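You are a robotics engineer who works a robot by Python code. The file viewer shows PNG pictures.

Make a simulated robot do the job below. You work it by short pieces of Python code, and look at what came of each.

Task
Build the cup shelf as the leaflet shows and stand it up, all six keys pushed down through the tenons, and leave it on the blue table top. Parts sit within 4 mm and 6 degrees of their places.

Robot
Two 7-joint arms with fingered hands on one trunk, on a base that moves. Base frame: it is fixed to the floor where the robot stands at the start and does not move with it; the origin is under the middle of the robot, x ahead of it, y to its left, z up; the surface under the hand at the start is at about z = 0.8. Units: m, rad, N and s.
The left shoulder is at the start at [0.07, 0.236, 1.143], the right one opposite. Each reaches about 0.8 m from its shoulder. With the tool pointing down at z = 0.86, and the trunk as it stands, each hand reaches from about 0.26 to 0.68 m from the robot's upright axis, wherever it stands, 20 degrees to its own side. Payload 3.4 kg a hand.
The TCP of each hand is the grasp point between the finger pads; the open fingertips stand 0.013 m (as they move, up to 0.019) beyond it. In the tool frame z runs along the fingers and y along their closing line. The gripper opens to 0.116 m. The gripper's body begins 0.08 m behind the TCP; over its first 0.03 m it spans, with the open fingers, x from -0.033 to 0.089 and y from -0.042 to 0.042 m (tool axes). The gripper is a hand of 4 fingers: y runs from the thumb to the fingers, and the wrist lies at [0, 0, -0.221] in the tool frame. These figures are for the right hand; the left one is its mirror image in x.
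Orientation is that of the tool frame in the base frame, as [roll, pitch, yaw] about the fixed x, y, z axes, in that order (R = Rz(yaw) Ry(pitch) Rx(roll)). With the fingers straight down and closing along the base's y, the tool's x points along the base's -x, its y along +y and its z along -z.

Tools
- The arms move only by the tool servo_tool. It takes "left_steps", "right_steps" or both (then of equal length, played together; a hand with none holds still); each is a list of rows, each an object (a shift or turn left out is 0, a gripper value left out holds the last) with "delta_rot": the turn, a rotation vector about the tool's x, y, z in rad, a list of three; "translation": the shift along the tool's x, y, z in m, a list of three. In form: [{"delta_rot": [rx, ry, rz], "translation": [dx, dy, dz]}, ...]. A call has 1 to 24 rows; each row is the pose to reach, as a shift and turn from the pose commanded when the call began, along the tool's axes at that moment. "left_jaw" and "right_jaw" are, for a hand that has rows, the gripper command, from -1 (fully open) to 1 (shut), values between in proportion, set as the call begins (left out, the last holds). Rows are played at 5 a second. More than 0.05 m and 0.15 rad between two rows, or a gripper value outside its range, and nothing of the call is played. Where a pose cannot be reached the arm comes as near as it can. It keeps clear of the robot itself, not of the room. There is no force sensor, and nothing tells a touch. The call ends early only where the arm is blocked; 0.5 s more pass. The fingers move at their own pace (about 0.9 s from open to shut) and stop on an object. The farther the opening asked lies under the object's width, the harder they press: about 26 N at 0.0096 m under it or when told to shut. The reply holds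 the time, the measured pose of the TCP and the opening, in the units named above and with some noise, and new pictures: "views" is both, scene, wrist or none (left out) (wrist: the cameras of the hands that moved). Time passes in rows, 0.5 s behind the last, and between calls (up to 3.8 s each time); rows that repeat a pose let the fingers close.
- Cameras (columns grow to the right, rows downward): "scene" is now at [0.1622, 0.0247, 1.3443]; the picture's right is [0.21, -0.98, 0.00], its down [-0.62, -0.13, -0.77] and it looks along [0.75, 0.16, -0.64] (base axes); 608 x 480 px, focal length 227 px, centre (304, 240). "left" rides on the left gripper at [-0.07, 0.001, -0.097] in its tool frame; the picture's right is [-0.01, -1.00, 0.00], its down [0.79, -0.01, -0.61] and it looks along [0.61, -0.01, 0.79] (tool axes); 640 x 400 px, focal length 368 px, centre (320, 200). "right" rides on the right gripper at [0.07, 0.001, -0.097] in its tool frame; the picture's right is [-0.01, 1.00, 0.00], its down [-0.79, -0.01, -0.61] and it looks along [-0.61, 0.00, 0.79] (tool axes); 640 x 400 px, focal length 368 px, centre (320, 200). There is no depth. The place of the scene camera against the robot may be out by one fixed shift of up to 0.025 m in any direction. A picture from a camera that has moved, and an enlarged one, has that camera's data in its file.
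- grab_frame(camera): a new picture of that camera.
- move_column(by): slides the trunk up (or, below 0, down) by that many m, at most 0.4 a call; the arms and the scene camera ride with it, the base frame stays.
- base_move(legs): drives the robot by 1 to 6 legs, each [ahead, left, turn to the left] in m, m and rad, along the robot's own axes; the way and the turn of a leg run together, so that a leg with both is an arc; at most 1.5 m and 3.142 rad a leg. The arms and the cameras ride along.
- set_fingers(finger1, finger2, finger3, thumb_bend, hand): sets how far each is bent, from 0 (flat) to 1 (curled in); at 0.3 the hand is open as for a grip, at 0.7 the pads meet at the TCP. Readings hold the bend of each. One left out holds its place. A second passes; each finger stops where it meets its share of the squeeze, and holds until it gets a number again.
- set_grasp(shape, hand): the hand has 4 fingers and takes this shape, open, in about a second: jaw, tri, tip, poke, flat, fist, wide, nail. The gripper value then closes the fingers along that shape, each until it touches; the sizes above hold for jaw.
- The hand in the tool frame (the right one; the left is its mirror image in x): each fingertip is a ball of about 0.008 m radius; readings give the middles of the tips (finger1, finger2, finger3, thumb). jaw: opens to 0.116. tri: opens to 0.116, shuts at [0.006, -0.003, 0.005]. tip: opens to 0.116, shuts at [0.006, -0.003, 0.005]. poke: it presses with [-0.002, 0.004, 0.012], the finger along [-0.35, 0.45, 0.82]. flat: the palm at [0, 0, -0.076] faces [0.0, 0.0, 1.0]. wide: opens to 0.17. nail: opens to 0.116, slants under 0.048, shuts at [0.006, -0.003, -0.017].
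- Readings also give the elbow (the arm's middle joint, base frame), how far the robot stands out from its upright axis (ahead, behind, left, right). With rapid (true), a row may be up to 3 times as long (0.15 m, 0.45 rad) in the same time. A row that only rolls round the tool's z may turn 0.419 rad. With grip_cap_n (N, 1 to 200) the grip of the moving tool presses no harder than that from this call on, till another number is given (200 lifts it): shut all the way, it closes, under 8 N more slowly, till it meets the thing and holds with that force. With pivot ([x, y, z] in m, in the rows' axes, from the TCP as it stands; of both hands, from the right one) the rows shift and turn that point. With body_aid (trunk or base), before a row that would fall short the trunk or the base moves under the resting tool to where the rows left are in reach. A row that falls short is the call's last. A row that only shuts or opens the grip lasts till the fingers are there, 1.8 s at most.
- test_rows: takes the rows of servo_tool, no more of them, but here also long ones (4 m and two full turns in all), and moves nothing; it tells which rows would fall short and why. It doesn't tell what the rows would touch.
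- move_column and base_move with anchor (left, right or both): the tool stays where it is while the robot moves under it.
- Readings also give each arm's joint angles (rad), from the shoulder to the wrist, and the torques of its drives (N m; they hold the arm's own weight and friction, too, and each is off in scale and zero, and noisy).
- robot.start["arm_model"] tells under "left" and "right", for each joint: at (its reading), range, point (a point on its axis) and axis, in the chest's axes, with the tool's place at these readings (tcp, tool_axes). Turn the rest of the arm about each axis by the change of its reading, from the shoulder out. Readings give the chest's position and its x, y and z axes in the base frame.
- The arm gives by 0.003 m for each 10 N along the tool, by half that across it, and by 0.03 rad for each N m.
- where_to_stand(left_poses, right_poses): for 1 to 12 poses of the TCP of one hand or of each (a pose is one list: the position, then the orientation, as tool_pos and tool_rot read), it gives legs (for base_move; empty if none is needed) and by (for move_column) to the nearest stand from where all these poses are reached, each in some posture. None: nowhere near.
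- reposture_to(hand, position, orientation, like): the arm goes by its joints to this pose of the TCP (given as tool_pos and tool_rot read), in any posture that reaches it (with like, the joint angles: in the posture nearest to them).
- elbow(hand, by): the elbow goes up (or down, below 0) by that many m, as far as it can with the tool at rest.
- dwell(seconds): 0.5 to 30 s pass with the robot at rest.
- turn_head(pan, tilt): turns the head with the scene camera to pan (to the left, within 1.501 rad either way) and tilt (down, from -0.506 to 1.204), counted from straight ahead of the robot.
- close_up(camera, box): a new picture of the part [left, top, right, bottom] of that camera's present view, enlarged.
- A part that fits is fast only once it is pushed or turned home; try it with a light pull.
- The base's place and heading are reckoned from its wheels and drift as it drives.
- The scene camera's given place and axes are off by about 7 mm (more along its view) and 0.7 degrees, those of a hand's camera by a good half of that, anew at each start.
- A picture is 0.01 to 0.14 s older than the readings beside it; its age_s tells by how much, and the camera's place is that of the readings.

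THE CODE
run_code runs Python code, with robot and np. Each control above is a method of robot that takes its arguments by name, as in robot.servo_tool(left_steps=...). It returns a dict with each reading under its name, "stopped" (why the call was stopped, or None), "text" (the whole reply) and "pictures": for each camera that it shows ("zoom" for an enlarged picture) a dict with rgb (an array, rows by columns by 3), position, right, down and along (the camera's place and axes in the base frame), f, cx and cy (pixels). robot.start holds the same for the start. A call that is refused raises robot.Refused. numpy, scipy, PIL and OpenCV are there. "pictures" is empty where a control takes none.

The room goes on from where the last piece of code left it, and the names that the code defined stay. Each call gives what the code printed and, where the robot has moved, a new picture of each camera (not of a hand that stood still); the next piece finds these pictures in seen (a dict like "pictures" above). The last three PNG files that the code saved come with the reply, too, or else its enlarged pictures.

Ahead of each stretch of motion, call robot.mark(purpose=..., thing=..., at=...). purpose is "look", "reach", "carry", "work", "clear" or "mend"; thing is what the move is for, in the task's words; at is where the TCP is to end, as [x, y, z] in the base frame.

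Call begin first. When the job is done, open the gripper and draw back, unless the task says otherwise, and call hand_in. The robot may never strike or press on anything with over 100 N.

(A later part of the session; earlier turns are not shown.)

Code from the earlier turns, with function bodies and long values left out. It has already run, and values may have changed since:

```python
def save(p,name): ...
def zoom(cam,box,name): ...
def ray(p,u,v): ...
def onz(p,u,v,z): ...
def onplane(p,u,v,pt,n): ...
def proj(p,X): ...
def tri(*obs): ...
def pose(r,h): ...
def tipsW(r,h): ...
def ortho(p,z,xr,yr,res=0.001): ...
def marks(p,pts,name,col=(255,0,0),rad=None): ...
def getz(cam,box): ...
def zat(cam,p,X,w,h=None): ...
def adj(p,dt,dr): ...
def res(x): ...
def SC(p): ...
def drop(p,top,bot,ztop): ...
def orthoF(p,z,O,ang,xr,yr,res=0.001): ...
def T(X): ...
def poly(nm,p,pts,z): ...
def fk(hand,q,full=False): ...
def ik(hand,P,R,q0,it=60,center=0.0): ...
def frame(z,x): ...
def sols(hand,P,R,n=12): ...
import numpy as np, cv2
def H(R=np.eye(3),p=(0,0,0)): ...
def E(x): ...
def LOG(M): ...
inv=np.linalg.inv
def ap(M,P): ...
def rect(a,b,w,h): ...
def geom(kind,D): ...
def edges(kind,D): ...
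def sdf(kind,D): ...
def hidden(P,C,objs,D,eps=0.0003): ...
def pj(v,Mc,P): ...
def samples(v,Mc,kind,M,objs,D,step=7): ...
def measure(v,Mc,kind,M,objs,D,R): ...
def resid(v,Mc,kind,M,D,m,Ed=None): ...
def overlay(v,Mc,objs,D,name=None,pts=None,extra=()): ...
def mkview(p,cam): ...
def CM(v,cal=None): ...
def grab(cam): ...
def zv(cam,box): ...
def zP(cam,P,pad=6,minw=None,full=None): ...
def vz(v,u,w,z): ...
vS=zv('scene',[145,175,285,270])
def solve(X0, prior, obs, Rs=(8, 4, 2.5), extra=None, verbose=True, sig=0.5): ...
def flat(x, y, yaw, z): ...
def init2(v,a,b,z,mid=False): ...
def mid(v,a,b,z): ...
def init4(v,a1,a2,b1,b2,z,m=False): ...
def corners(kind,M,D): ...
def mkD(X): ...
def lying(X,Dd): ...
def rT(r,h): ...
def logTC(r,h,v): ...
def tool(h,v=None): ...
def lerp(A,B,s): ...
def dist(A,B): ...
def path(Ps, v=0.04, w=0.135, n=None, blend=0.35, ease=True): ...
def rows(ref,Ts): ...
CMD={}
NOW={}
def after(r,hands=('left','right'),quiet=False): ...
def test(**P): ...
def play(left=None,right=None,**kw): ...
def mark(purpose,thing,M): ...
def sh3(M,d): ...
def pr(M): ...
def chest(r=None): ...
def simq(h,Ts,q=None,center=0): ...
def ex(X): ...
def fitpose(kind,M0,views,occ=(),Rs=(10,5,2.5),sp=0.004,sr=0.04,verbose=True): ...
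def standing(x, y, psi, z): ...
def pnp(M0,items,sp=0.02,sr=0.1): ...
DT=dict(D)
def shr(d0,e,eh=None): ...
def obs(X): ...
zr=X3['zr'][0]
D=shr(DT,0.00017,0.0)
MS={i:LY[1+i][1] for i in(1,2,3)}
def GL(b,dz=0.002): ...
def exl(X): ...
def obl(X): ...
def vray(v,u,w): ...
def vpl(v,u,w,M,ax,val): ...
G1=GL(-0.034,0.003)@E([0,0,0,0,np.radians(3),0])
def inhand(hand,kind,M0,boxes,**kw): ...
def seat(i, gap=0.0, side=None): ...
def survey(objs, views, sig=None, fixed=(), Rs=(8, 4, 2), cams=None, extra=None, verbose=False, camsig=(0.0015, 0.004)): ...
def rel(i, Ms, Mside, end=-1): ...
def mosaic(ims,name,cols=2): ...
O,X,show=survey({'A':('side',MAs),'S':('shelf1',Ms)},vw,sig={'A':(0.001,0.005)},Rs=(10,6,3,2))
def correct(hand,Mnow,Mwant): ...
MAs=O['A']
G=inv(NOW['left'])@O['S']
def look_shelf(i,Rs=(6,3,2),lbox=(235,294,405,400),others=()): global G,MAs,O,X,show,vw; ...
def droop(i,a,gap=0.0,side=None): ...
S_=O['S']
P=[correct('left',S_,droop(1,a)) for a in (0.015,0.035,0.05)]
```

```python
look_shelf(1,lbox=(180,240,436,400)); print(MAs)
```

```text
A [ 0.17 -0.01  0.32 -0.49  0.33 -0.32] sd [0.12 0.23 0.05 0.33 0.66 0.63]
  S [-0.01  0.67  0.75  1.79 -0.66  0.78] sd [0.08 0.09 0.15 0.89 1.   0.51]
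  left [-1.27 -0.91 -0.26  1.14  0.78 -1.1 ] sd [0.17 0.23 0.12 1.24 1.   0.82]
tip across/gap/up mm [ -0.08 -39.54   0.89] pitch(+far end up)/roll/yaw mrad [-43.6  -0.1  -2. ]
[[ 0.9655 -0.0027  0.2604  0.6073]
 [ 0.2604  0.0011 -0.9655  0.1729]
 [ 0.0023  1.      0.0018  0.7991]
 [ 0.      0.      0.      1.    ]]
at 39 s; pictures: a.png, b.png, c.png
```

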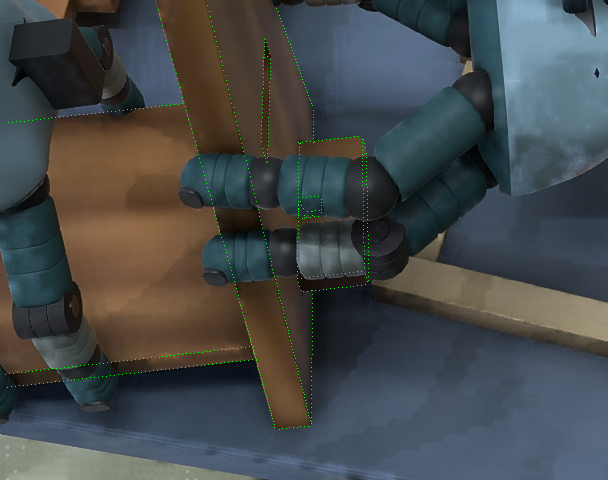

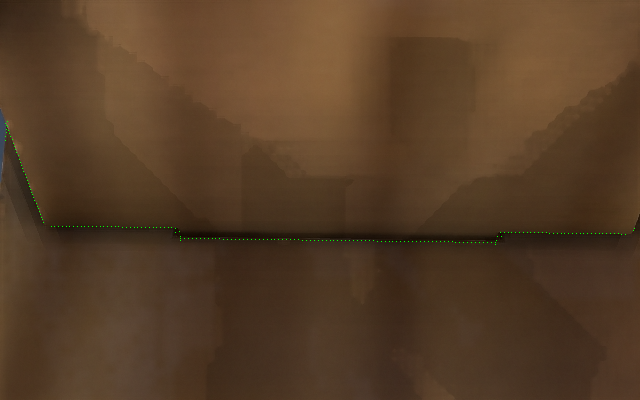

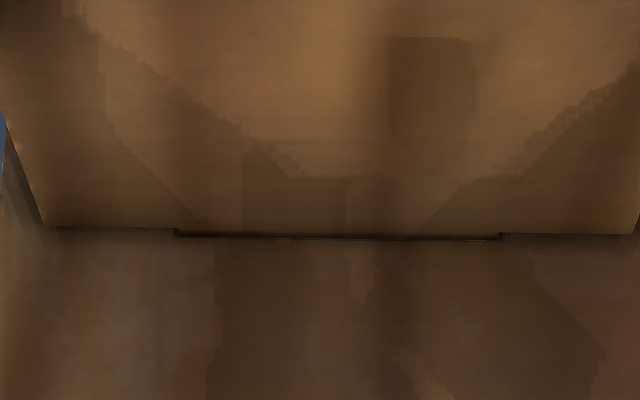

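```python
MS1=O['S']; mark('clear','bottom shelf',sh3(CMD['left'],(-0.005,0.02,0.05)))
r=play(left=[CMD['left']],left_jaw=-1)
Tg2=MS[2]@G1
ax=-MAs[:3,2]
k1=sh3(CMD['left'],ax*0.004+np.array([0,0,0.035])); k2=sh3(lerp(CMD['left'],Tg2,0.25),(0,0,0)); k2[:3,3]=[0.615,0.325,0.905]
k3=sh3(Tg2,(-0.01,0,0.07)); k4=sh3(Tg2,(0,0,0.03))
CMD['left']=CMD['left']
P=path([CMD['left'],k1,k2,k3,k4],v=[0.018,0.04,0.04,0.025])
def handpts(hand):
    s=1 if hand=='right' else -1
    p=[[x,y,z] for x in(-.029,.029) for y in(-.077,.077) for z in(0.013,-0.04)]+[[s*.089,y,z] for y in(-.015,.015) for z in(-.085,-.125)]+[[-s*.052,y,z] for y in(-.012,.012) for z in(-.085,-.125)]+[[x,y,-0.1] for x in(-.033,.033) for y in(-.045,.045)]
    return np.array(p)
print(len(P),[round(-ap(inv(MAs)@M,handpts('left'))[:,2].max()-0.007,3) for M in P]); test(left=P)
```

```text
left pos [0.5861 0.2568 0.8334] err mm [-0.06 -1.45  2.16] mrad [3.5 7.7 2.7] open 0.1161 q [1.517, 1.243, -1.815, 2.201, -1.73, 1.269, 1.222]
t 40.3 chest [0.203, 0.0764, 1.1425]
18 [np.float64(0.037), np.float64(0.039), np.float64(0.048), np.float64(0.063), np.float64(0.071), np.float64(0.072), np.float64(0.066), np.float64(0.057), np.float64(0.049), np.float64(0.043), np.float64(0.038), np.float64(0.034), np.float64(0.032), np.float64(0.031), np.float64(0.029), np.float64(0.024), np.float64(0.022), np.float64(0.022)]
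every row is in reach
left fingertips at the last pose, as now bent (base frame): [[0.632, 0.617, 0.851], [0.597, 0.601, 0.853], [0.653, 0.482, 0.853], [0.688, 0.498, 0.85]]
at 40 s; pictures: scene, right, left
```

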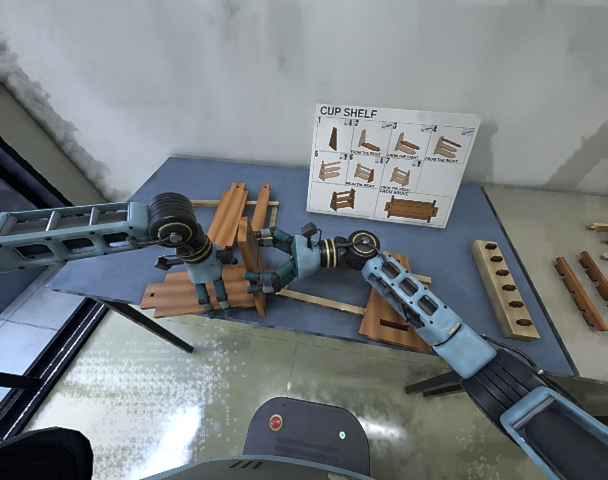

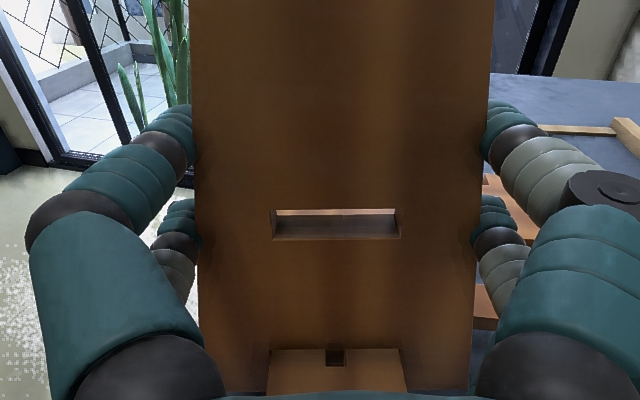

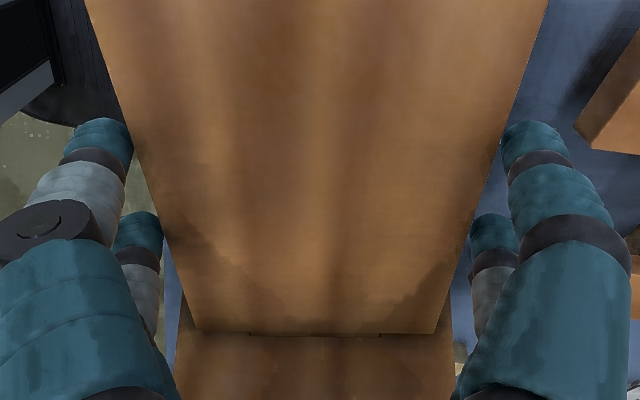

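```python
mark('reach','middle shelf',Tg2); r=play(left=P)
```

```text
left pos [0.7761 0.3304 0.8567] err mm [-2.59 -1.9   2.26] mrad [-0.2  9.2  4.5] open 0.1161 q [1.496, 0.738, -1.667, 1.127, -1.531, 1.466, -1.065]
t 44.5 chest [0.2038, 0.0758, 1.1458]
at 44 s; pictures: scene, right, left
```

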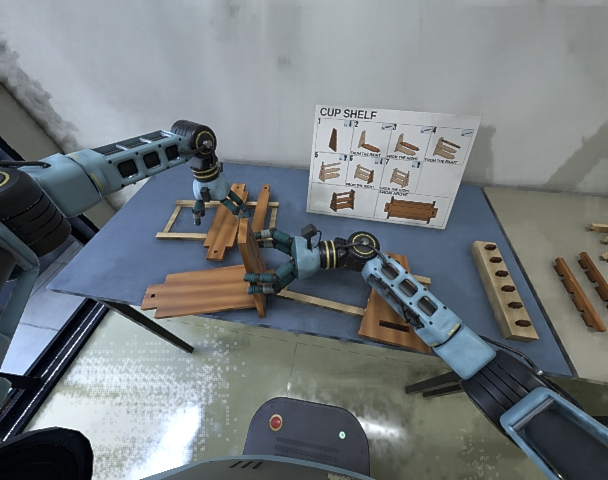

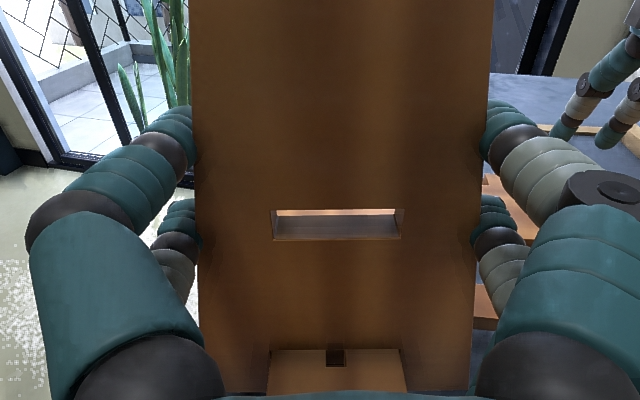

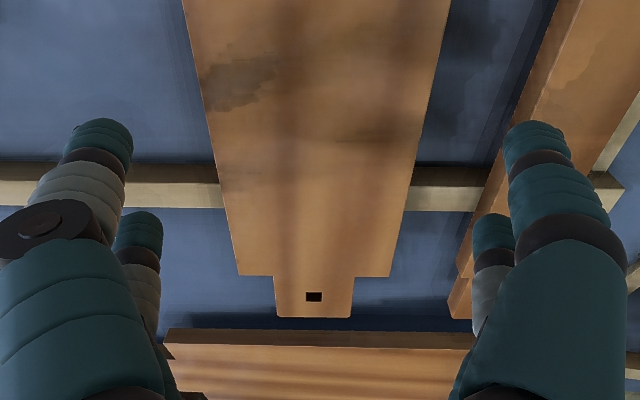

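```python
NOW['left']=tool('left');vl2=grab('left'); M=fitpose('shelf2',MS[2],[vl2,zv('left',[190,200,450,362])],Rs=(10,6,3,2),sp=0.003,sr=0.005)
print(ap(inv(M)@NOW['left'],r['left_fingertips']))
overlay(vl2,CM(vl2),[('shelf2',M)],D,'c.png')
vf=grab('scene');Ms=droop(1,0.075)
vw=[zP('scene',ap(MAs,[[0,.19,0]]),full=vf),zP('scene',ap(Ms,[[-0.01,-.10,0]]),full=vf),zP('scene',ap(Ms,[[0,.1,0]]),full=vf)]
O,X_,show=survey({'A':('side',MAs),'S':('shelf1',Ms)},vw,sig={'A':(0.001,0.008)},Rs=(12,8,4,2))
rel(1,O['S'],O['A']);print(O['A']);show(1,'a.png');show(2,'b.png')
```

```text
fit [(0, 'shelf2', 229, 0.14), (1, 'shelf2', 205, 0.14)]
 d [ 1.04 -1.59  0.15 -3.69  2.3  -2.63] sd [0.07 0.12 0.14 1.18 1.3  0.61]
[[-0.0652 -0.0178  0.0289]
 [-0.0649 -0.055   0.0304]
 [ 0.0669 -0.0539  0.0312]
 [ 0.0666 -0.0163  0.0291]]
  A [-0.26  0.56  0.2  -7.32  0.91  2.11] sd [0.15 0.31 0.06 0.37 0.68 0.83]
  S [ 0.28  0.31 -1.48 -2.9  -0.96 -0.49] sd [0.14 0.14 0.25 1.35 1.24 0.78]
tip across/gap/up mm [  0.51 -39.25   0.63] pitch(+far end up)/roll/yaw mrad [-70.6   1.2  -1.3]
[[ 0.9652 -0.0067  0.2613  0.6071]
 [ 0.2613  0.0076 -0.9652  0.1727]
 [ 0.0044  0.9999  0.0091  0.7996]
 [ 0.      0.      0.      1.    ]]
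at 44 s; pictures: c.png, a.png, b.png
```

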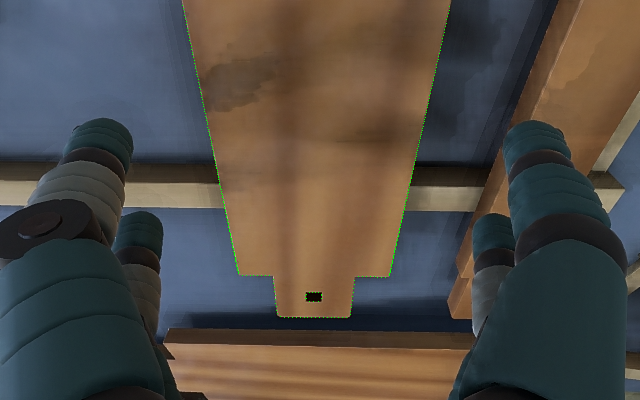

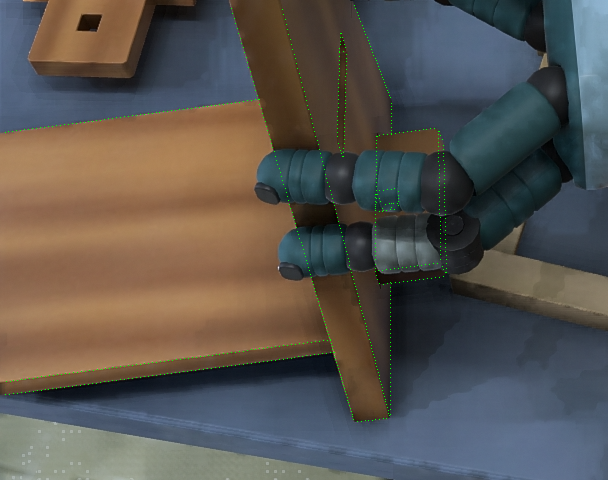

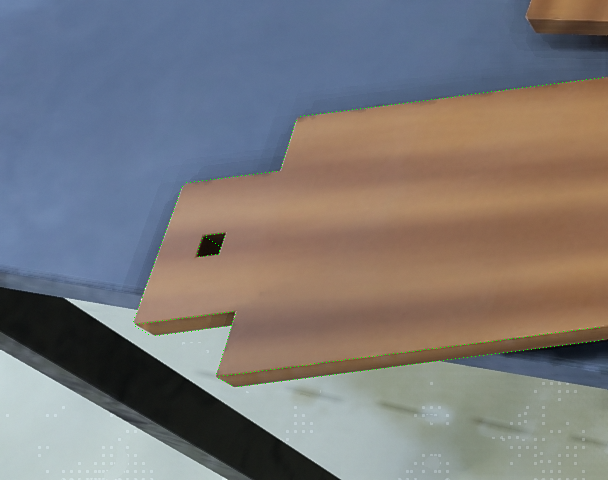

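```python
MAs=O['A'];MS1=O['S']
def jawv(w): return float(1-2*w/0.116)
Tg2=correct('left',NOW['left'],M@G1)
r=play(left=path([CMD['left'],Tg2],v=0.011),left_jaw=jawv(0.098))
r=play(left=[Tg2],left_jaw=1); print(r['left_fingertips'])
G=inhand('left','shelf2',NOW['left']@inv(G1),[[190,238,450,400]],Rs=(10,6,3,2),sp=0.002,sr=0.02); print(G)
Gs=G@H(p=(0,-0.034,0))@E([0,0,0,-0.015,0,0])@H(p=(0,0.034,0))   # expected droop in the grip
Tpre=seat(2,0.04+0.008)@inv(Gs)
k1=sh3(CMD['left'],(-0.003,0.002,0.04)); k2=lerp(k1,Tpre,0.45);k2[:3,3]=[0.685,0.375,0.915]
k3=sh3(seat(2,0.04+0.045)@inv(Gs),(0,0,0.004))
P=path([CMD['left'],k1,k2,k3,Tpre],v=[0.02,0.04,0.04,0.018],w=0.135)
for Mx,q in zip(P,simq('left',P)):
    c=corners('shelf2',Mx@G,DT);l=ap(inv(MAs),c); print(round(c[:,2].min(),3),round(-l[:,2].max()-0.007,3),np.round(q,2))
test(left=P);
```

```text
left pos [0.7778 0.3313 0.8248] err mm [-2.11 -1.71  2.3 ] mrad [-4.3  5.   4.7] open 0.0984 q [1.438, 0.716, -1.677, 1.086, -1.546, 1.396, -1.089]
t 46.1 chest [0.2038, 0.0759, 1.1458]
left pos [0.778  0.3312 0.8248] err mm [-1.88 -1.77  2.29] mrad [-4.1  4.9  4.3] open 0.0723 q [1.438, 0.716, -1.677, 1.086, -1.546, 1.396, -1.089]
t 47.7 chest [0.2038, 0.0759, 1.1458]
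[[-0.0194, 0.0461, 0.0053], [0.0189, 0.0462, 0.0046], [0.0193, -0.0451, 0.0049], [-0.0189, -0.0435, 0.0037]]
fit [(0, 'shelf2', 257, 0.15), (1, 'shelf2', 222, 0.17)]
 d [-0.53 -0.89  0.5  -2.48  1.62  2.47] sd [0.05 0.12 0.09 0.85 1.02 0.49]
[[-0.0026 -0.9988  0.0499 -0.0332]
 [-1.      0.0025 -0.0016  0.0005]
 [ 0.0015 -0.0499 -0.9988  0.0008]
 [ 0.      0.      0.      1.    ]]
0.824 0.043 [ 1.45  0.72 -1.67  1.08 -1.54  1.41 -1.1   0.    0.6 ]
0.844 0.045 [ 1.48  0.74 -1.67  1.12 -1.54  1.45 -1.09  0.    0.56]
0.858 0.061 [ 1.51  0.8  -1.66  1.19 -1.54  1.47 -1.    0.    0.54]
0.867 0.077 [ 1.53  0.88 -1.66  1.3  -1.53  1.48 -0.84  0.    0.53]
0.876 0.077 [ 1.55  0.95 -1.66  1.39 -1.53  1.49 -0.69  0.    0.51]
0.885 0.079 [ 1.56  1.03 -1.65  1.48 -1.53  1.51 -0.54  0.    0.5 ]
0.894 0.079 [ 1.58  1.1  -1.65  1.57 -1.52  1.52 -0.39  0.    0.49]
0.9 0.074 [ 1.59  1.16 -1.64  1.65 -1.52  1.53 -0.24  0.    0.48]
0.905 0.067 [ 1.6   1.23 -1.64  1.74 -1.52  1.53 -0.09  0.    0.48]
0.908 0.06 [ 1.61  1.28 -1.64  1.83 -1.52  1.53  0.08  0.    0.48]
0.909 0.053 [ 1.61  1.34 -1.64  1.92 -1.53  1.53  0.24  0.    0.48]
0.91 0.047 [ 1.62  1.39 -1.64  2.   -1.53  1.53  0.41  0.    0.48]
0.911 0.044 [ 1.62  1.45 -1.64  2.09 -1.54  1.52  0.58  0.    0.43]
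0.912 0.043 [ 1.62  1.5  -1.64  2.17 -1.55  1.52  0.74  0.    0.34]
0.913 0.043 [ 1.62  1.55 -1.63  2.24 -1.55  1.52  0.89  0.    0.27]
0.912 0.033 [ 1.62  1.53 -1.64  2.28 -1.56  1.52  0.99  0.    0.24]
0.91 0.015 [ 1.62  1.47 -1.64  2.28 -1.56  1.51  1.05  0.    0.23]
0.91 0.008 [ 1.62  1.45 -1.64  2.28 -1.57  1.51  1.08  0.    0.24]
every row is in reach
left fingertips at the last pose, as now bent (base frame): [[0.404, 0.452, 0.916], [0.425, 0.42, 0.917], [0.501, 0.469, 0.918], [0.479, 0.5, 0.917]]
at 48 s; pictures: scene, left, a.png
```

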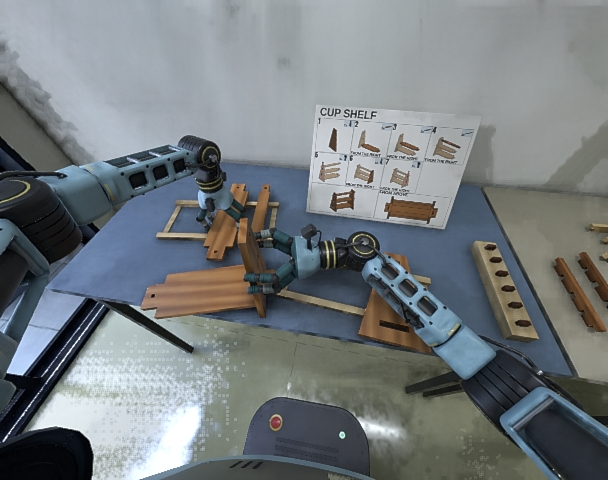

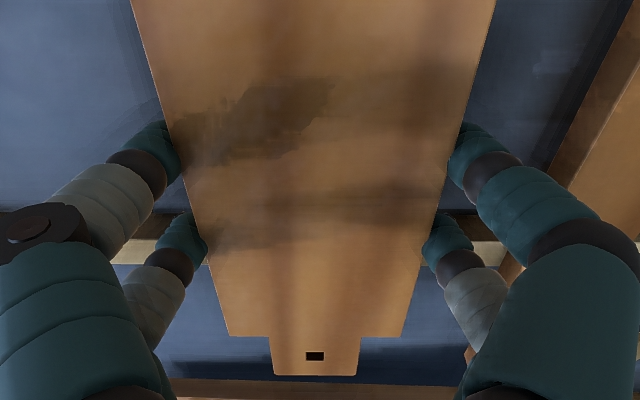

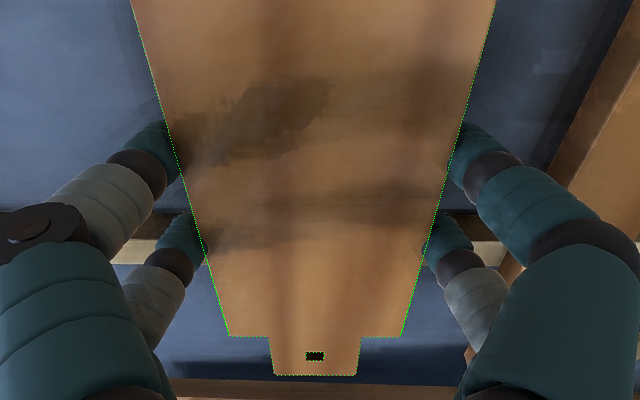

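```python
offL=np.array([-0.0005,-0.0015,0.003])
Tpre=sh3(seat(2,0.04+0.007)@inv(Gs),-offL)
P=path([CMD['left'],k1,k2,k3,Tpre],v=[0.02,0.04,0.04,0.018],w=0.135)
mark('carry','middle shelf',seat(2)@inv(G)); r=play(left=P); G=Gs
```

```text
left pos [0.5712 0.3048 0.9196] err mm [-0.53 -1.5   3.76] mrad [-2.8  3.9  1.3] open 0.0713 q [1.616, 1.438, -1.62, 2.281, -1.55, 1.524, 1.089]
t 51.9 chest [0.2015, 0.0767, 1.1421]
at 52 s; pictures: scene, right, left
```

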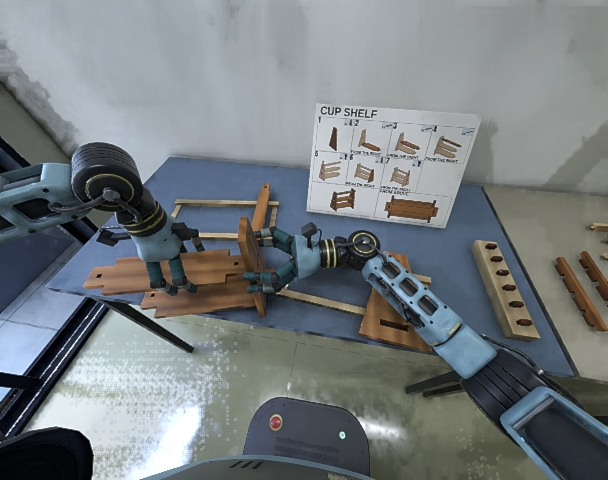

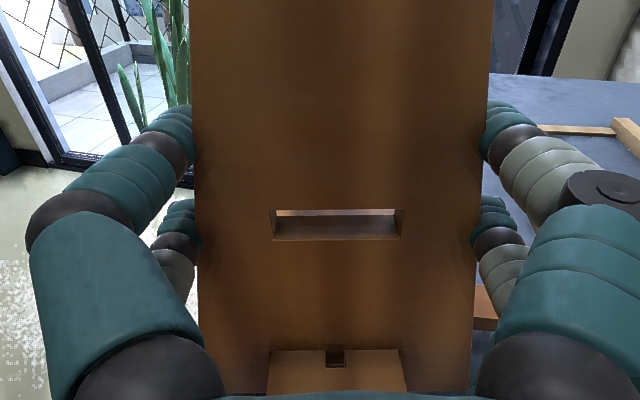

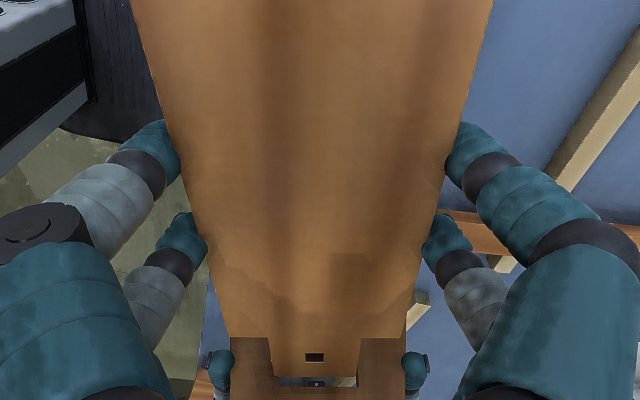

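```python
look_shelf(2,Rs=(10,6,3,2),others=[('shelf1',MS1)]); print(MAs)
```

```text
A [ 0.7  -1.6   0.01 -4.3  -2.84 -2.63] sd [0.14 0.21 0.06 0.29 0.67 0.57]
  S [-0.93  1.22 -1.83 10.48 -3.97  1.71] sd [0.09 0.07 0.13 0.53 0.87 0.39]
  left [-0.64 -1.74  0.99  3.07  0.31  0.41] sd [0.14 0.15 0.1  0.74 0.82 0.67]
tip across/gap/up mm [-1.62  7.72 -0.83] pitch(+far end up)/roll/yaw mrad [13.1 -2.1  5.9]
[[ 0.966  -0.0052  0.2585  0.6078]
 [ 0.2585  0.0124 -0.9659  0.1728]
 [ 0.0018  0.9999  0.0134  0.798 ]
 [ 0.      0.      0.      1.    ]]
at 52 s; pictures: a.png, b.png, c.png
```

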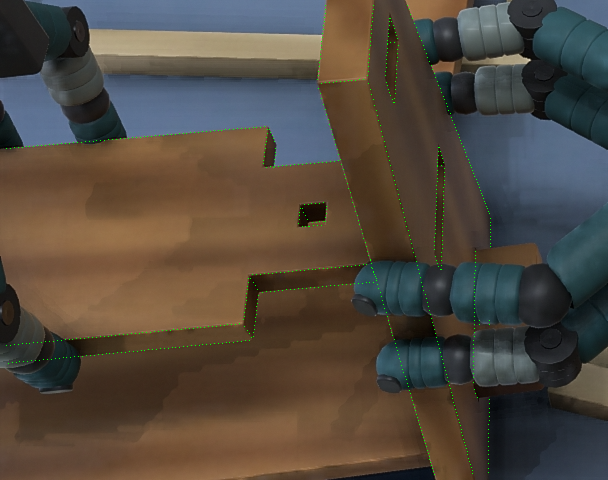

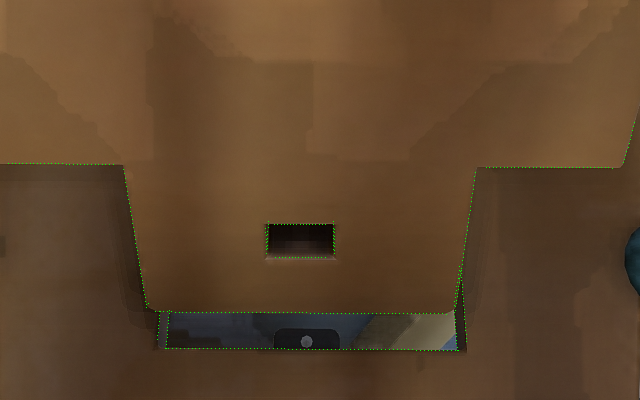

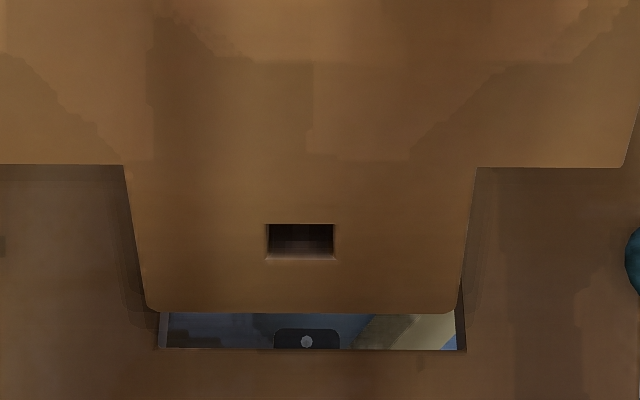

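```python
S_=O['S']
P=[correct('left',S_,seat(2,0.04+g)) for g in (0.005,0.002,0.0,-0.0025,-0.006)]
r=play(left=P)
```

```text
left pos [0.5757 0.2922 0.9183] err mm [-1.87 -1.46  3.13] mrad [-1.   7.1  5.5] open 0.0712 q [1.604, 1.395, -1.623, 2.269, -1.555, 1.501, 1.121]
t 53.5 chest [0.2019, 0.0766, 1.1467]
at 53 s; pictures: scene, right, left
```

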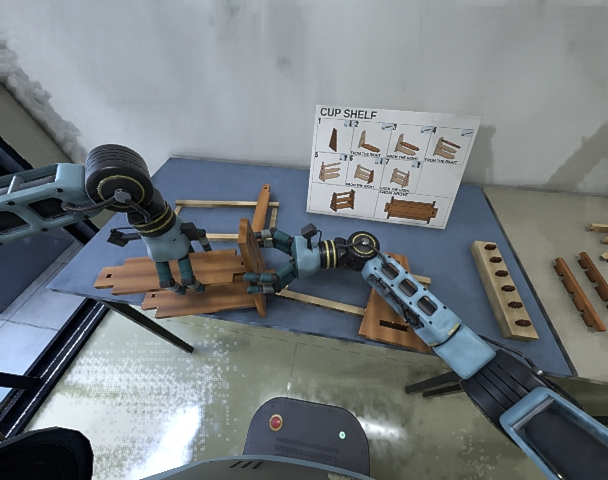

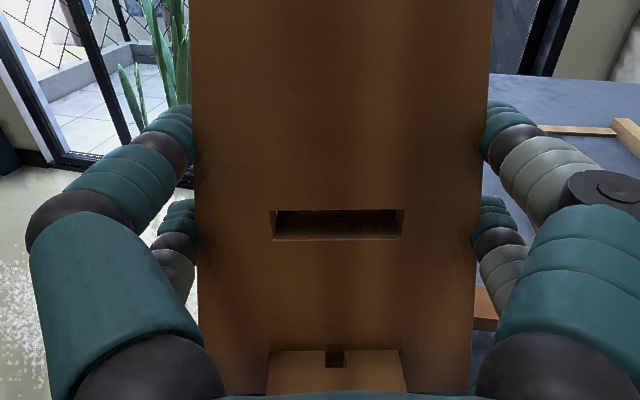

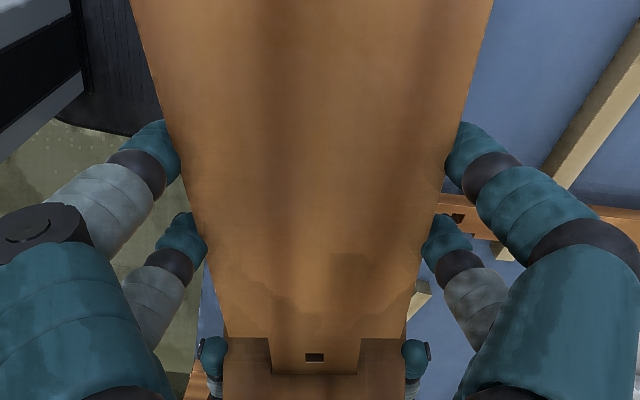

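```python
look_shelf(2,Rs=(8,4,2),others=[('shelf1',MS1)]); print(MAs)
```

```text
A [ 0.06  0.01  0.05 -0.72  0.78  0.49] sd [0.14 0.21 0.06 0.3  0.7  0.59]
  S [ 0.92 -0.17  0.15 -2.12 -3.32  0.8 ] sd [0.09 0.06 0.13 0.55 0.89 0.39]
  left [-0.07 -1.82  0.97  1.12  3.53  2.09] sd [0.14 0.17 0.11 0.89 0.85 0.68]
tip across/gap/up mm [ 0.27 -5.83 -0.49] pitch(+far end up)/roll/yaw mrad [ 1.2 -0.4  4.3]
[[ 0.9658 -0.0059  0.2592  0.6079]
 [ 0.2593  0.013  -0.9657  0.1728]
 [ 0.0023  0.9999  0.0141  0.798 ]
 [ 0.      0.      0.      1.    ]]
at 53 s; pictures: a.png, b.png, c.png
```

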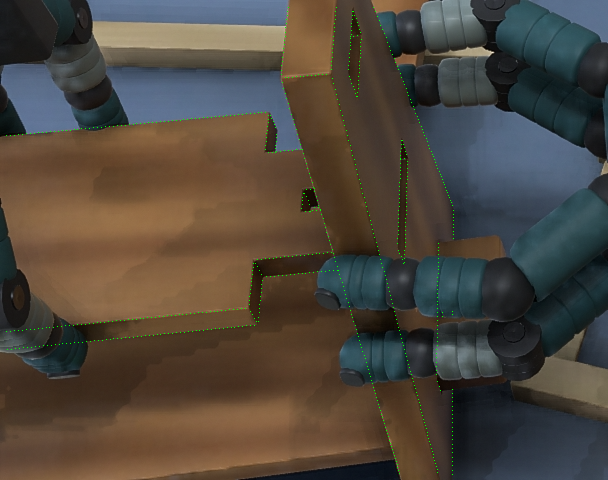

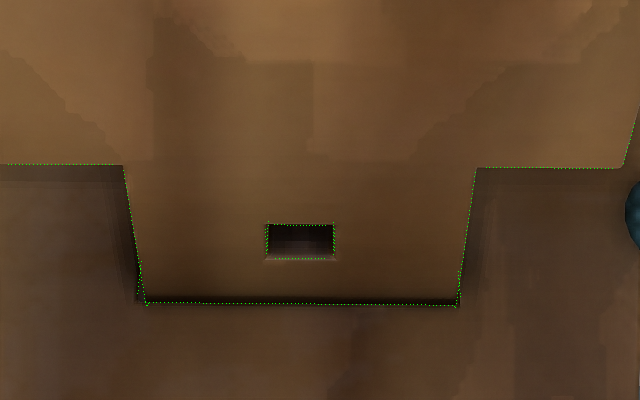

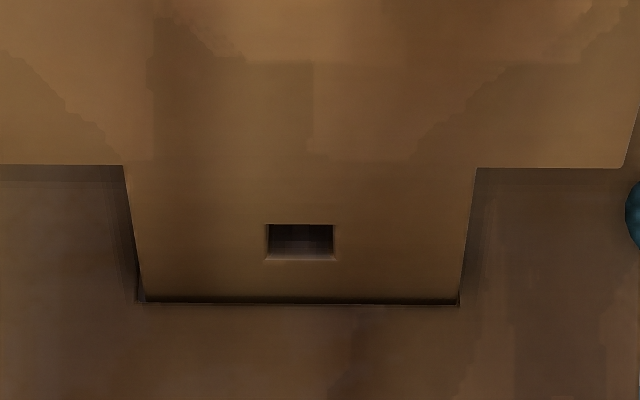

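```python
S_=O['S']; mark('work','middle shelf',seat(2)@inv(G))
P=[correct('left',S_,M_) for M_ in [seat(2,g) for g in (0.028,0.019,0.011,0.005,0.001,-0.001)]+[droop(2,a,-0.001) for a in(0.02,0.045,0.062)]]
r=play(left=P)
```

```text
left pos [0.5863 0.2596 0.9133] err mm [-0.64 -0.42  2.86] mrad [-1.7  4.2  3.5] open 0.0712 q [1.642, 1.318, -1.682, 2.257, -1.538, 1.415, 1.175]
t 55.9 chest [0.2022, 0.0774, 1.1448]
at 56 s; pictures: scene, right, left
```

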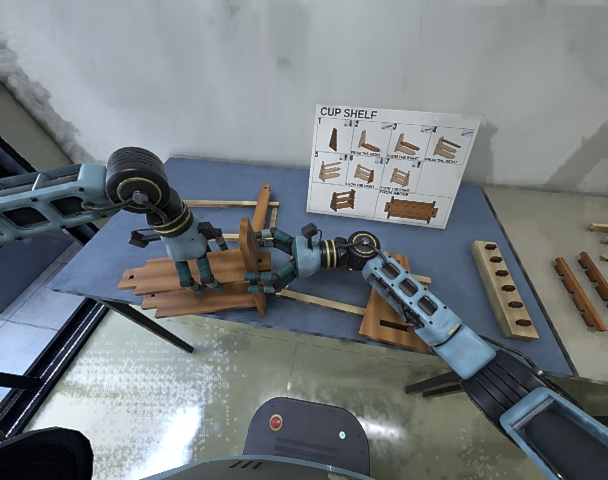

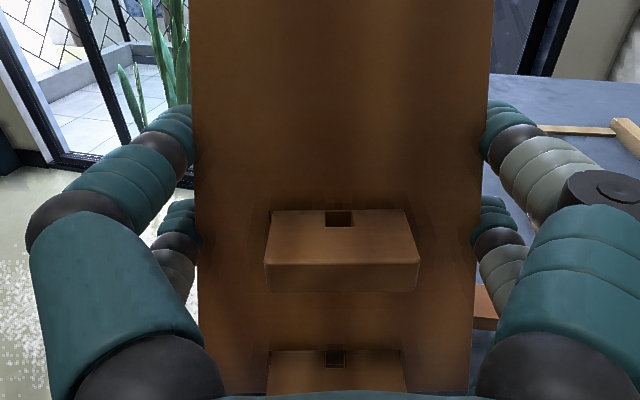

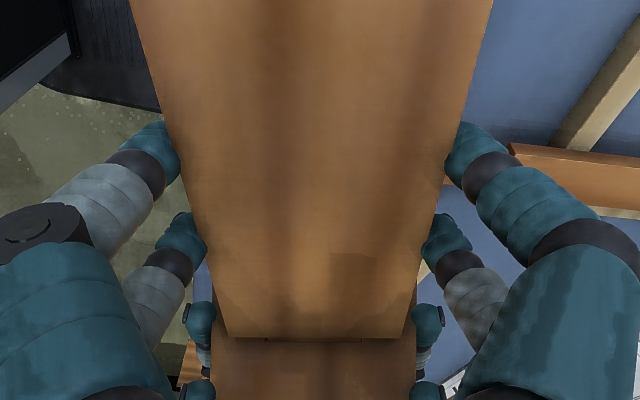

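```python
look_shelf(2,Rs=(8,4,2),lbox=(180,240,436,400),others=[('shelf1',MS1)]); print(MAs)
```

```text
A [-0.4   0.31  0.38  2.94 -2.23 -0.4 ] sd [0.19 0.24 0.07 0.34 0.84 0.57]
  S [-1.27 -0.04  0.37  0.09  2.89  0.16] sd [0.11 0.07 0.16 0.8  0.93 0.57]
  left [-0.89 -0.97  0.86  3.32  0.57  0.63] sd [0.16 0.23 0.12 1.26 1.02 0.73]
tip across/gap/up mm [  0.46 -39.36   1.98] pitch(+far end up)/roll/yaw mrad [-66.4  -0.4   0.6]
[[ 0.9664 -0.0048  0.2571  0.6076]
 [ 0.2571  0.0103 -0.9663  0.1723]
 [ 0.002   0.9999  0.0112  0.7983]
 [ 0.      0.      0.      1.    ]]
at 56 s; pictures: a.png, b.png, c.png
```

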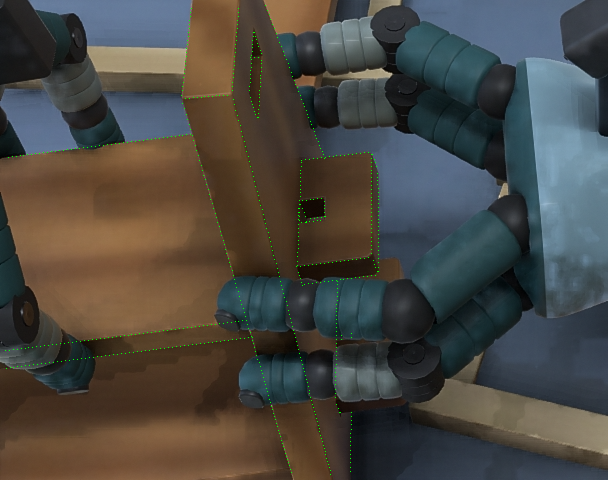

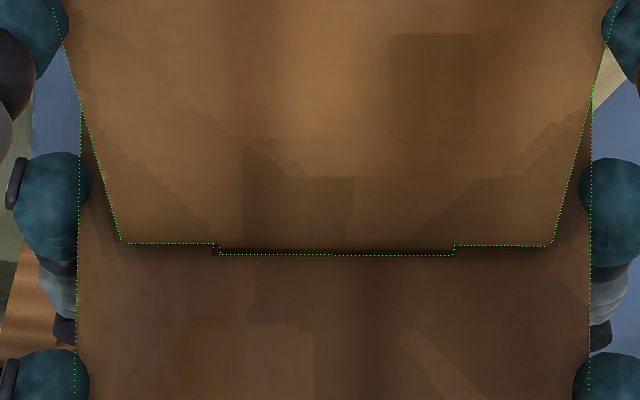

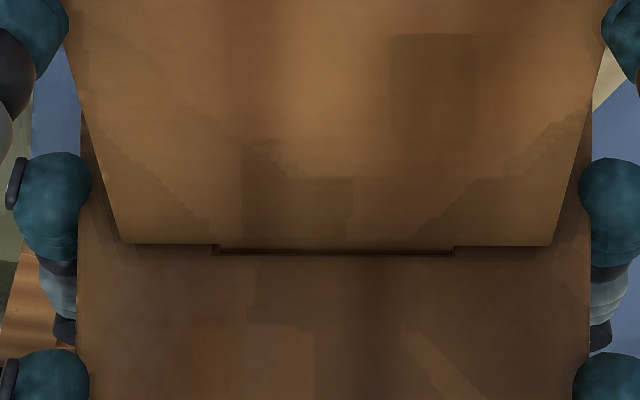

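```python
MS2=O['S']
print([ap(inv(MS[3]),vz(vS,*u,zr-0.004)) for u in [(555,177),(573,177),(535,292),(553,292)]])
mark('clear','middle shelf',sh3(CMD['left'],(-0.005,0.02,0.05)))
r=play(left=[CMD['left']],left_jaw=jawv(0.094))
G3=GL(-0.034,0.0035)@E([0,0,0,0,np.radians(3),0]); Tg3=MS[3]@G3
ax=-MAs[:3,2]
k1=sh3(CMD['left'],ax*0.006+np.array([0,0,0.035])); k2=lerp(CMD['left'],Tg3,0.35); k2[:3,3]=[0.665,0.305,0.965]
k3=sh3(Tg3,(-0.012,0.012,0.085)); k4=sh3(Tg3,np.array([0,0,0.032])-offL)
P=path([CMD['left'],k1,k2,k3,k4],v=[0.018,0.04,0.04,0.025])
def clear(hand,Ts,objs,pts=None):
    # least distance from hand points to the boxes of the parts
    out=[]
    for M_ in Ts:
        p=ap(M_,handpts(hand) if pts is None else pts);d=[]
        for k,Mo in objs:
            e=edges(k,DT).reshape(-1,3);l=ap(inv(Mo),p);d.append(np.linalg.norm(np.maximum(0,np.maximum(e.min(0)-l,l-e.max(0))),axis=1).min())
        out.append(d)
    return np.round(np.array(out).T*1000).astype(int)
print(clear('left',P,[('side',MAs),('shelf2',MS2)])); print(simq('left',P)[-1]); test(left=P);
```

```text
[array([ 0.0331,  0.0522, -0.01  ]), array([ 0.0464,  0.0527, -0.01  ]), array([ 0.0334, -0.0583, -0.01  ]), array([ 0.0454, -0.0579, -0.01  ])]
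left pos [0.5872 0.2574 0.9138] err mm [ 0.3  -2.52  3.35] mrad [-2.8  5.9  3.5] open 0.0941 q [1.641, 1.314, -1.682, 2.255, -1.539, 1.415, 1.176]
t 57.3 chest [0.2024, 0.0774, 1.1448]
[[ 41  43  48  52  56  61  63  60  54  48  45  45  48  53  60  66  70  73  74]
 [ 34  35  30  23  28  33  35  35  30  26  33  48  66  86 105 108 113 108 108]]
[ 1.4943  0.5237 -1.6791  1.0548 -1.5243  1.4537 -0.9297  0.      0.5534]
every row is in reach
left fingertips at the last pose, as now bent (base frame): [[0.677, 0.523, 0.85], [0.642, 0.507, 0.852], [0.689, 0.407, 0.852], [0.724, 0.423, 0.851]]
at 57 s; pictures: scene, right, left
```

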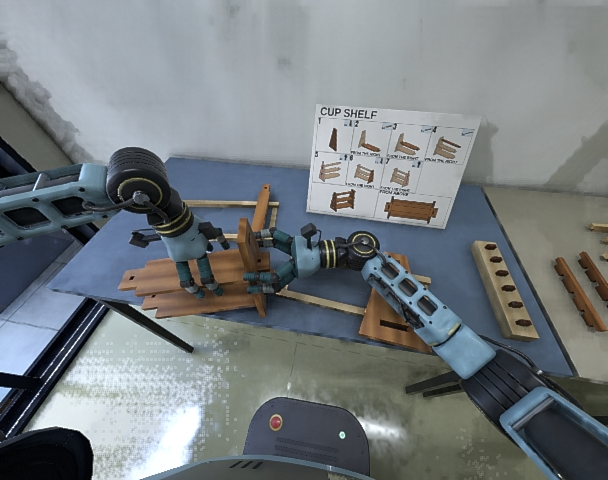

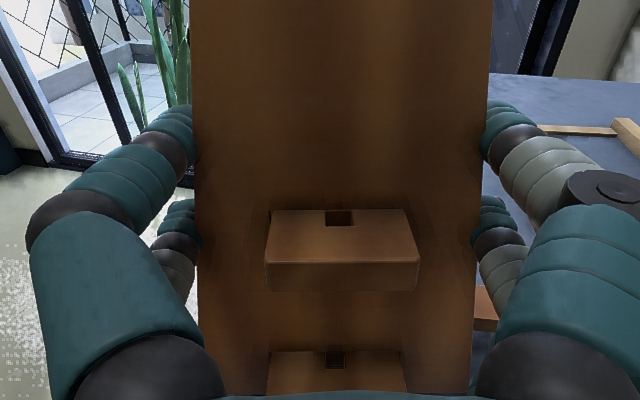

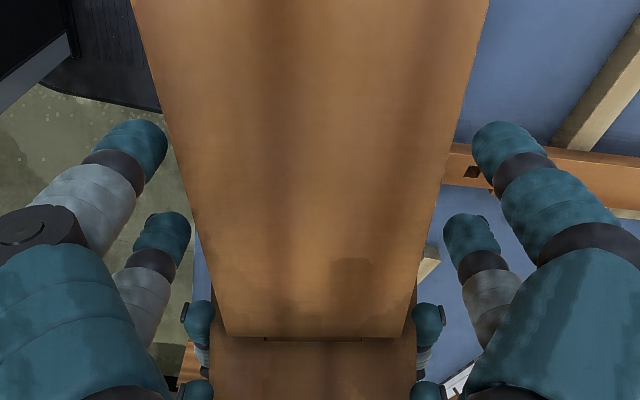

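```python
mark('reach','top shelf',Tg3); r=play(left=P)
```

```text
left pos [0.7888 0.2385 0.8564] err mm [-2.46 -1.12  2.49] mrad [-0.2  3.7  4.5] open 0.0941 q [1.485, 0.539, -1.648, 1.089, -1.546, 1.473, -0.904]
t 61.7 chest [0.2025, 0.0759, 1.1452]
at 62 s; pictures: scene, left
```

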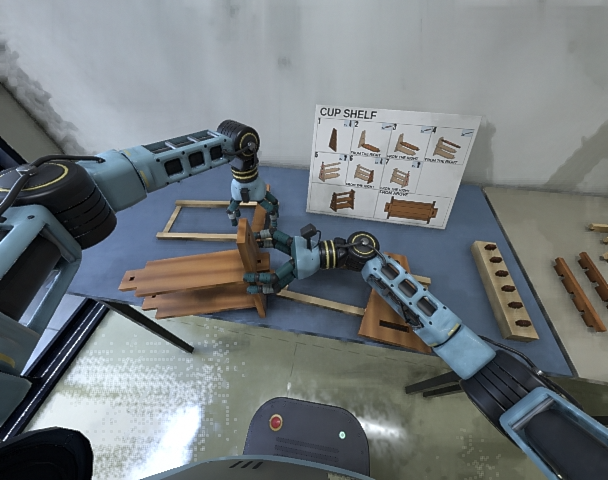

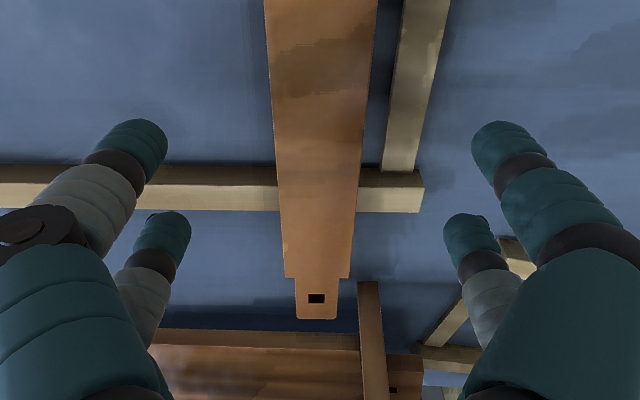

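```python
NOW['left']=tool('left');vl2=grab('left'); M=fitpose('shelf3',MS[3],[vl2,zv('left',[190,200,450,362])],Rs=(10,6,3,2),sp=0.002,sr=0.004)
print(ap(inv(M)@NOW['left'],r['left_fingertips']))
overlay(vl2,CM(vl2),[('shelf3',M)],D,'c.png')
vf=grab('scene')
vw=[zP('scene',ap(MAs,[[0,.19,0]]),full=vf),zP('scene',ap(MS1,[[-0.01,-.10,0]]),full=vf),zP('scene',ap(MS1,[[0,.12,0]]),full=vf),zP('scene',ap(MS2,[[0,.12,0]]),full=vf)]
O,X_,show=survey({'A':('side',MAs),'S1':('shelf1',MS1),'S2':('shelf2',MS2)},vw,sig={'A':(0.001,0.008)},Rs=(10,6,3,2))
rel(1,O['S1'],O['A']);rel(2,O['S2'],O['A']);print(O['A']);show(1,'a.png');show(2,'b.png')
```

```text
fit [(0, 'shelf3', 225, 0.15), (1, 'shelf3', 183, 0.16)]
 d [-0.26 -0.7   1.16  0.79  0.46 -0.83] sd [0.06 0.23 0.25 1.6  2.87 0.55]
[[-0.0557 -0.0167  0.0278]
 [-0.0552 -0.055   0.0302]
 [ 0.0541 -0.0556  0.0294]
 [ 0.0554 -0.0163  0.0283]]
  A [-0.24  0.78  0.23 -9.9   2.15  1.13] sd [0.15 0.33 0.07 0.46 0.89 0.91]
  S1 [ 0.49  0.07 -2.01 -9.86 -3.26 -1.61] sd [0.14 0.14 0.27 1.46 1.82 0.8 ]
  S2 [  0.32   1.14  -1.97 -10.99  -2.59   1.69] sd [0.13 0.08 0.2  0.92 1.01 0.64]
tip across/gap/up mm [  0.65 -38.97   0.27] pitch(+far end up)/roll/yaw mrad [-68.4  -3.6  -0.7]
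tip across/gap/up mm [  1.35 -39.18   0.55] pitch(+far end up)/roll/yaw mrad [-67.4  -1.7   0.3]
[[ 0.9658 -0.0084  0.2591  0.6074]
 [ 0.2592  0.0195 -0.9656  0.172 ]
 [ 0.003   0.9998  0.0211  0.7991]
 [ 0.      0.      0.      1.    ]]
at 62 s; pictures: c.png, a.png, b.png
```

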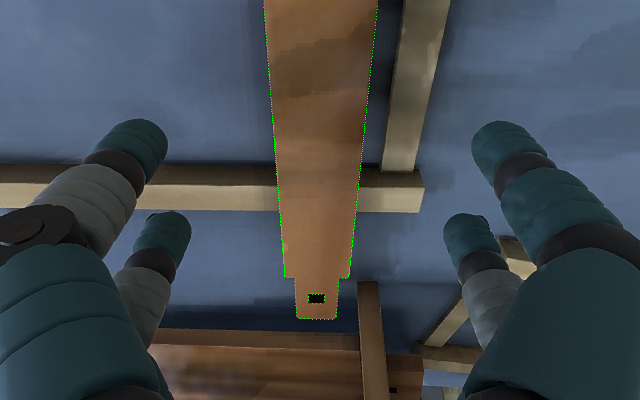

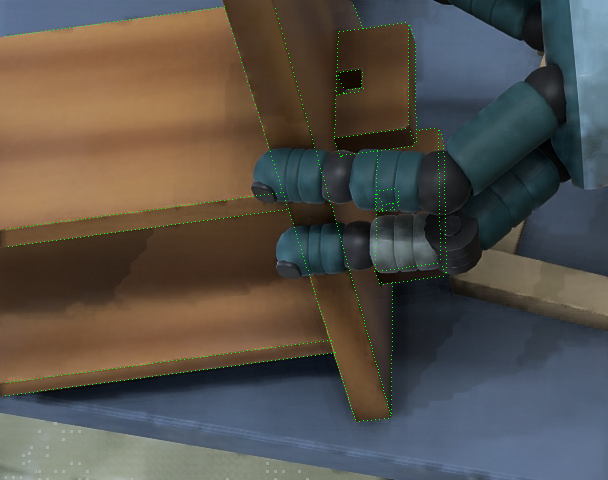

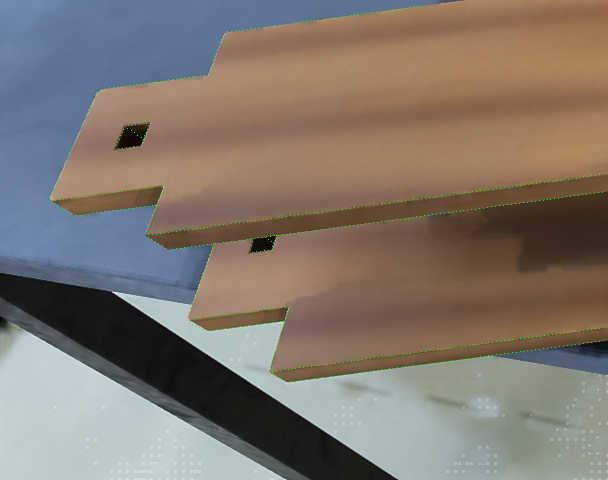

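```python
MAs,MS1,MS2=O['A'],O['S1'],O['S2']
k1v=zv('right',[255,195,425,301]);k2v=zv('right',[255,300,415,400]); mosaic([k1v['rgb'],k2v['rgb']],'b.png')
Tg3=correct('left',NOW['left'],M@G3)
r=play(left=path([CMD['left'],Tg3],v=0.010),left_jaw=jawv(0.047))
r=play(left=[Tg3],left_jaw=1); print(r['left_fingertips'])
G=inhand('left','shelf3',NOW['left']@inv(G3),[[190,238,450,400]],Rs=(10,6,3,2),sp=0.002,sr=0.02); print(G)
print(ap(inv(G),r['left_fingertips']))
```

```text
left pos [0.7906 0.2383 0.8252] err mm [-1.89 -1.11  1.61] mrad [-3.   2.6  4.1] open 0.0454 q [1.431, 0.511, -1.66, 1.033, -1.566, 1.414, -0.935]
t 63.3 chest [0.2025, 0.076, 1.1452]
left pos [0.7907 0.2378 0.8256] err mm [-1.85 -1.65  2.01] mrad [-3.1  3.4  4.1] open 0.0288 q [1.433, 0.51, -1.66, 1.033, -1.566, 1.414, -0.935]
t 64.5 chest [0.2026, 0.076, 1.1451]
[[-0.0191, 0.0226, 0.0049], [0.0193, 0.0239, 0.005], [0.0189, -0.02, 0.0047], [-0.019, -0.02, 0.0043]]
fit [(0, 'shelf3', 260, 0.1), (1, 'shelf3', 198, 0.18)]
 d [ -1.36  -1.84   0.92  -1.26 -15.86   7.89] sd [0.04 0.21 0.17 1.24 3.2  0.43]
[[-0.0071 -0.9987  0.0511 -0.0322]
 [-0.9998  0.0079  0.0159  0.0014]
 [-0.0162 -0.051  -0.9986  0.0009]
 [ 0.      0.      0.      1.    ]]
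[[-0.0214 -0.0132 -0.003 ]
 [-0.023  -0.0515 -0.0011]
 [ 0.0209 -0.0514 -0.0015]
 [ 0.0212 -0.0136 -0.0031]]
at 64 s; pictures: scene, left, b.png, a.png
```

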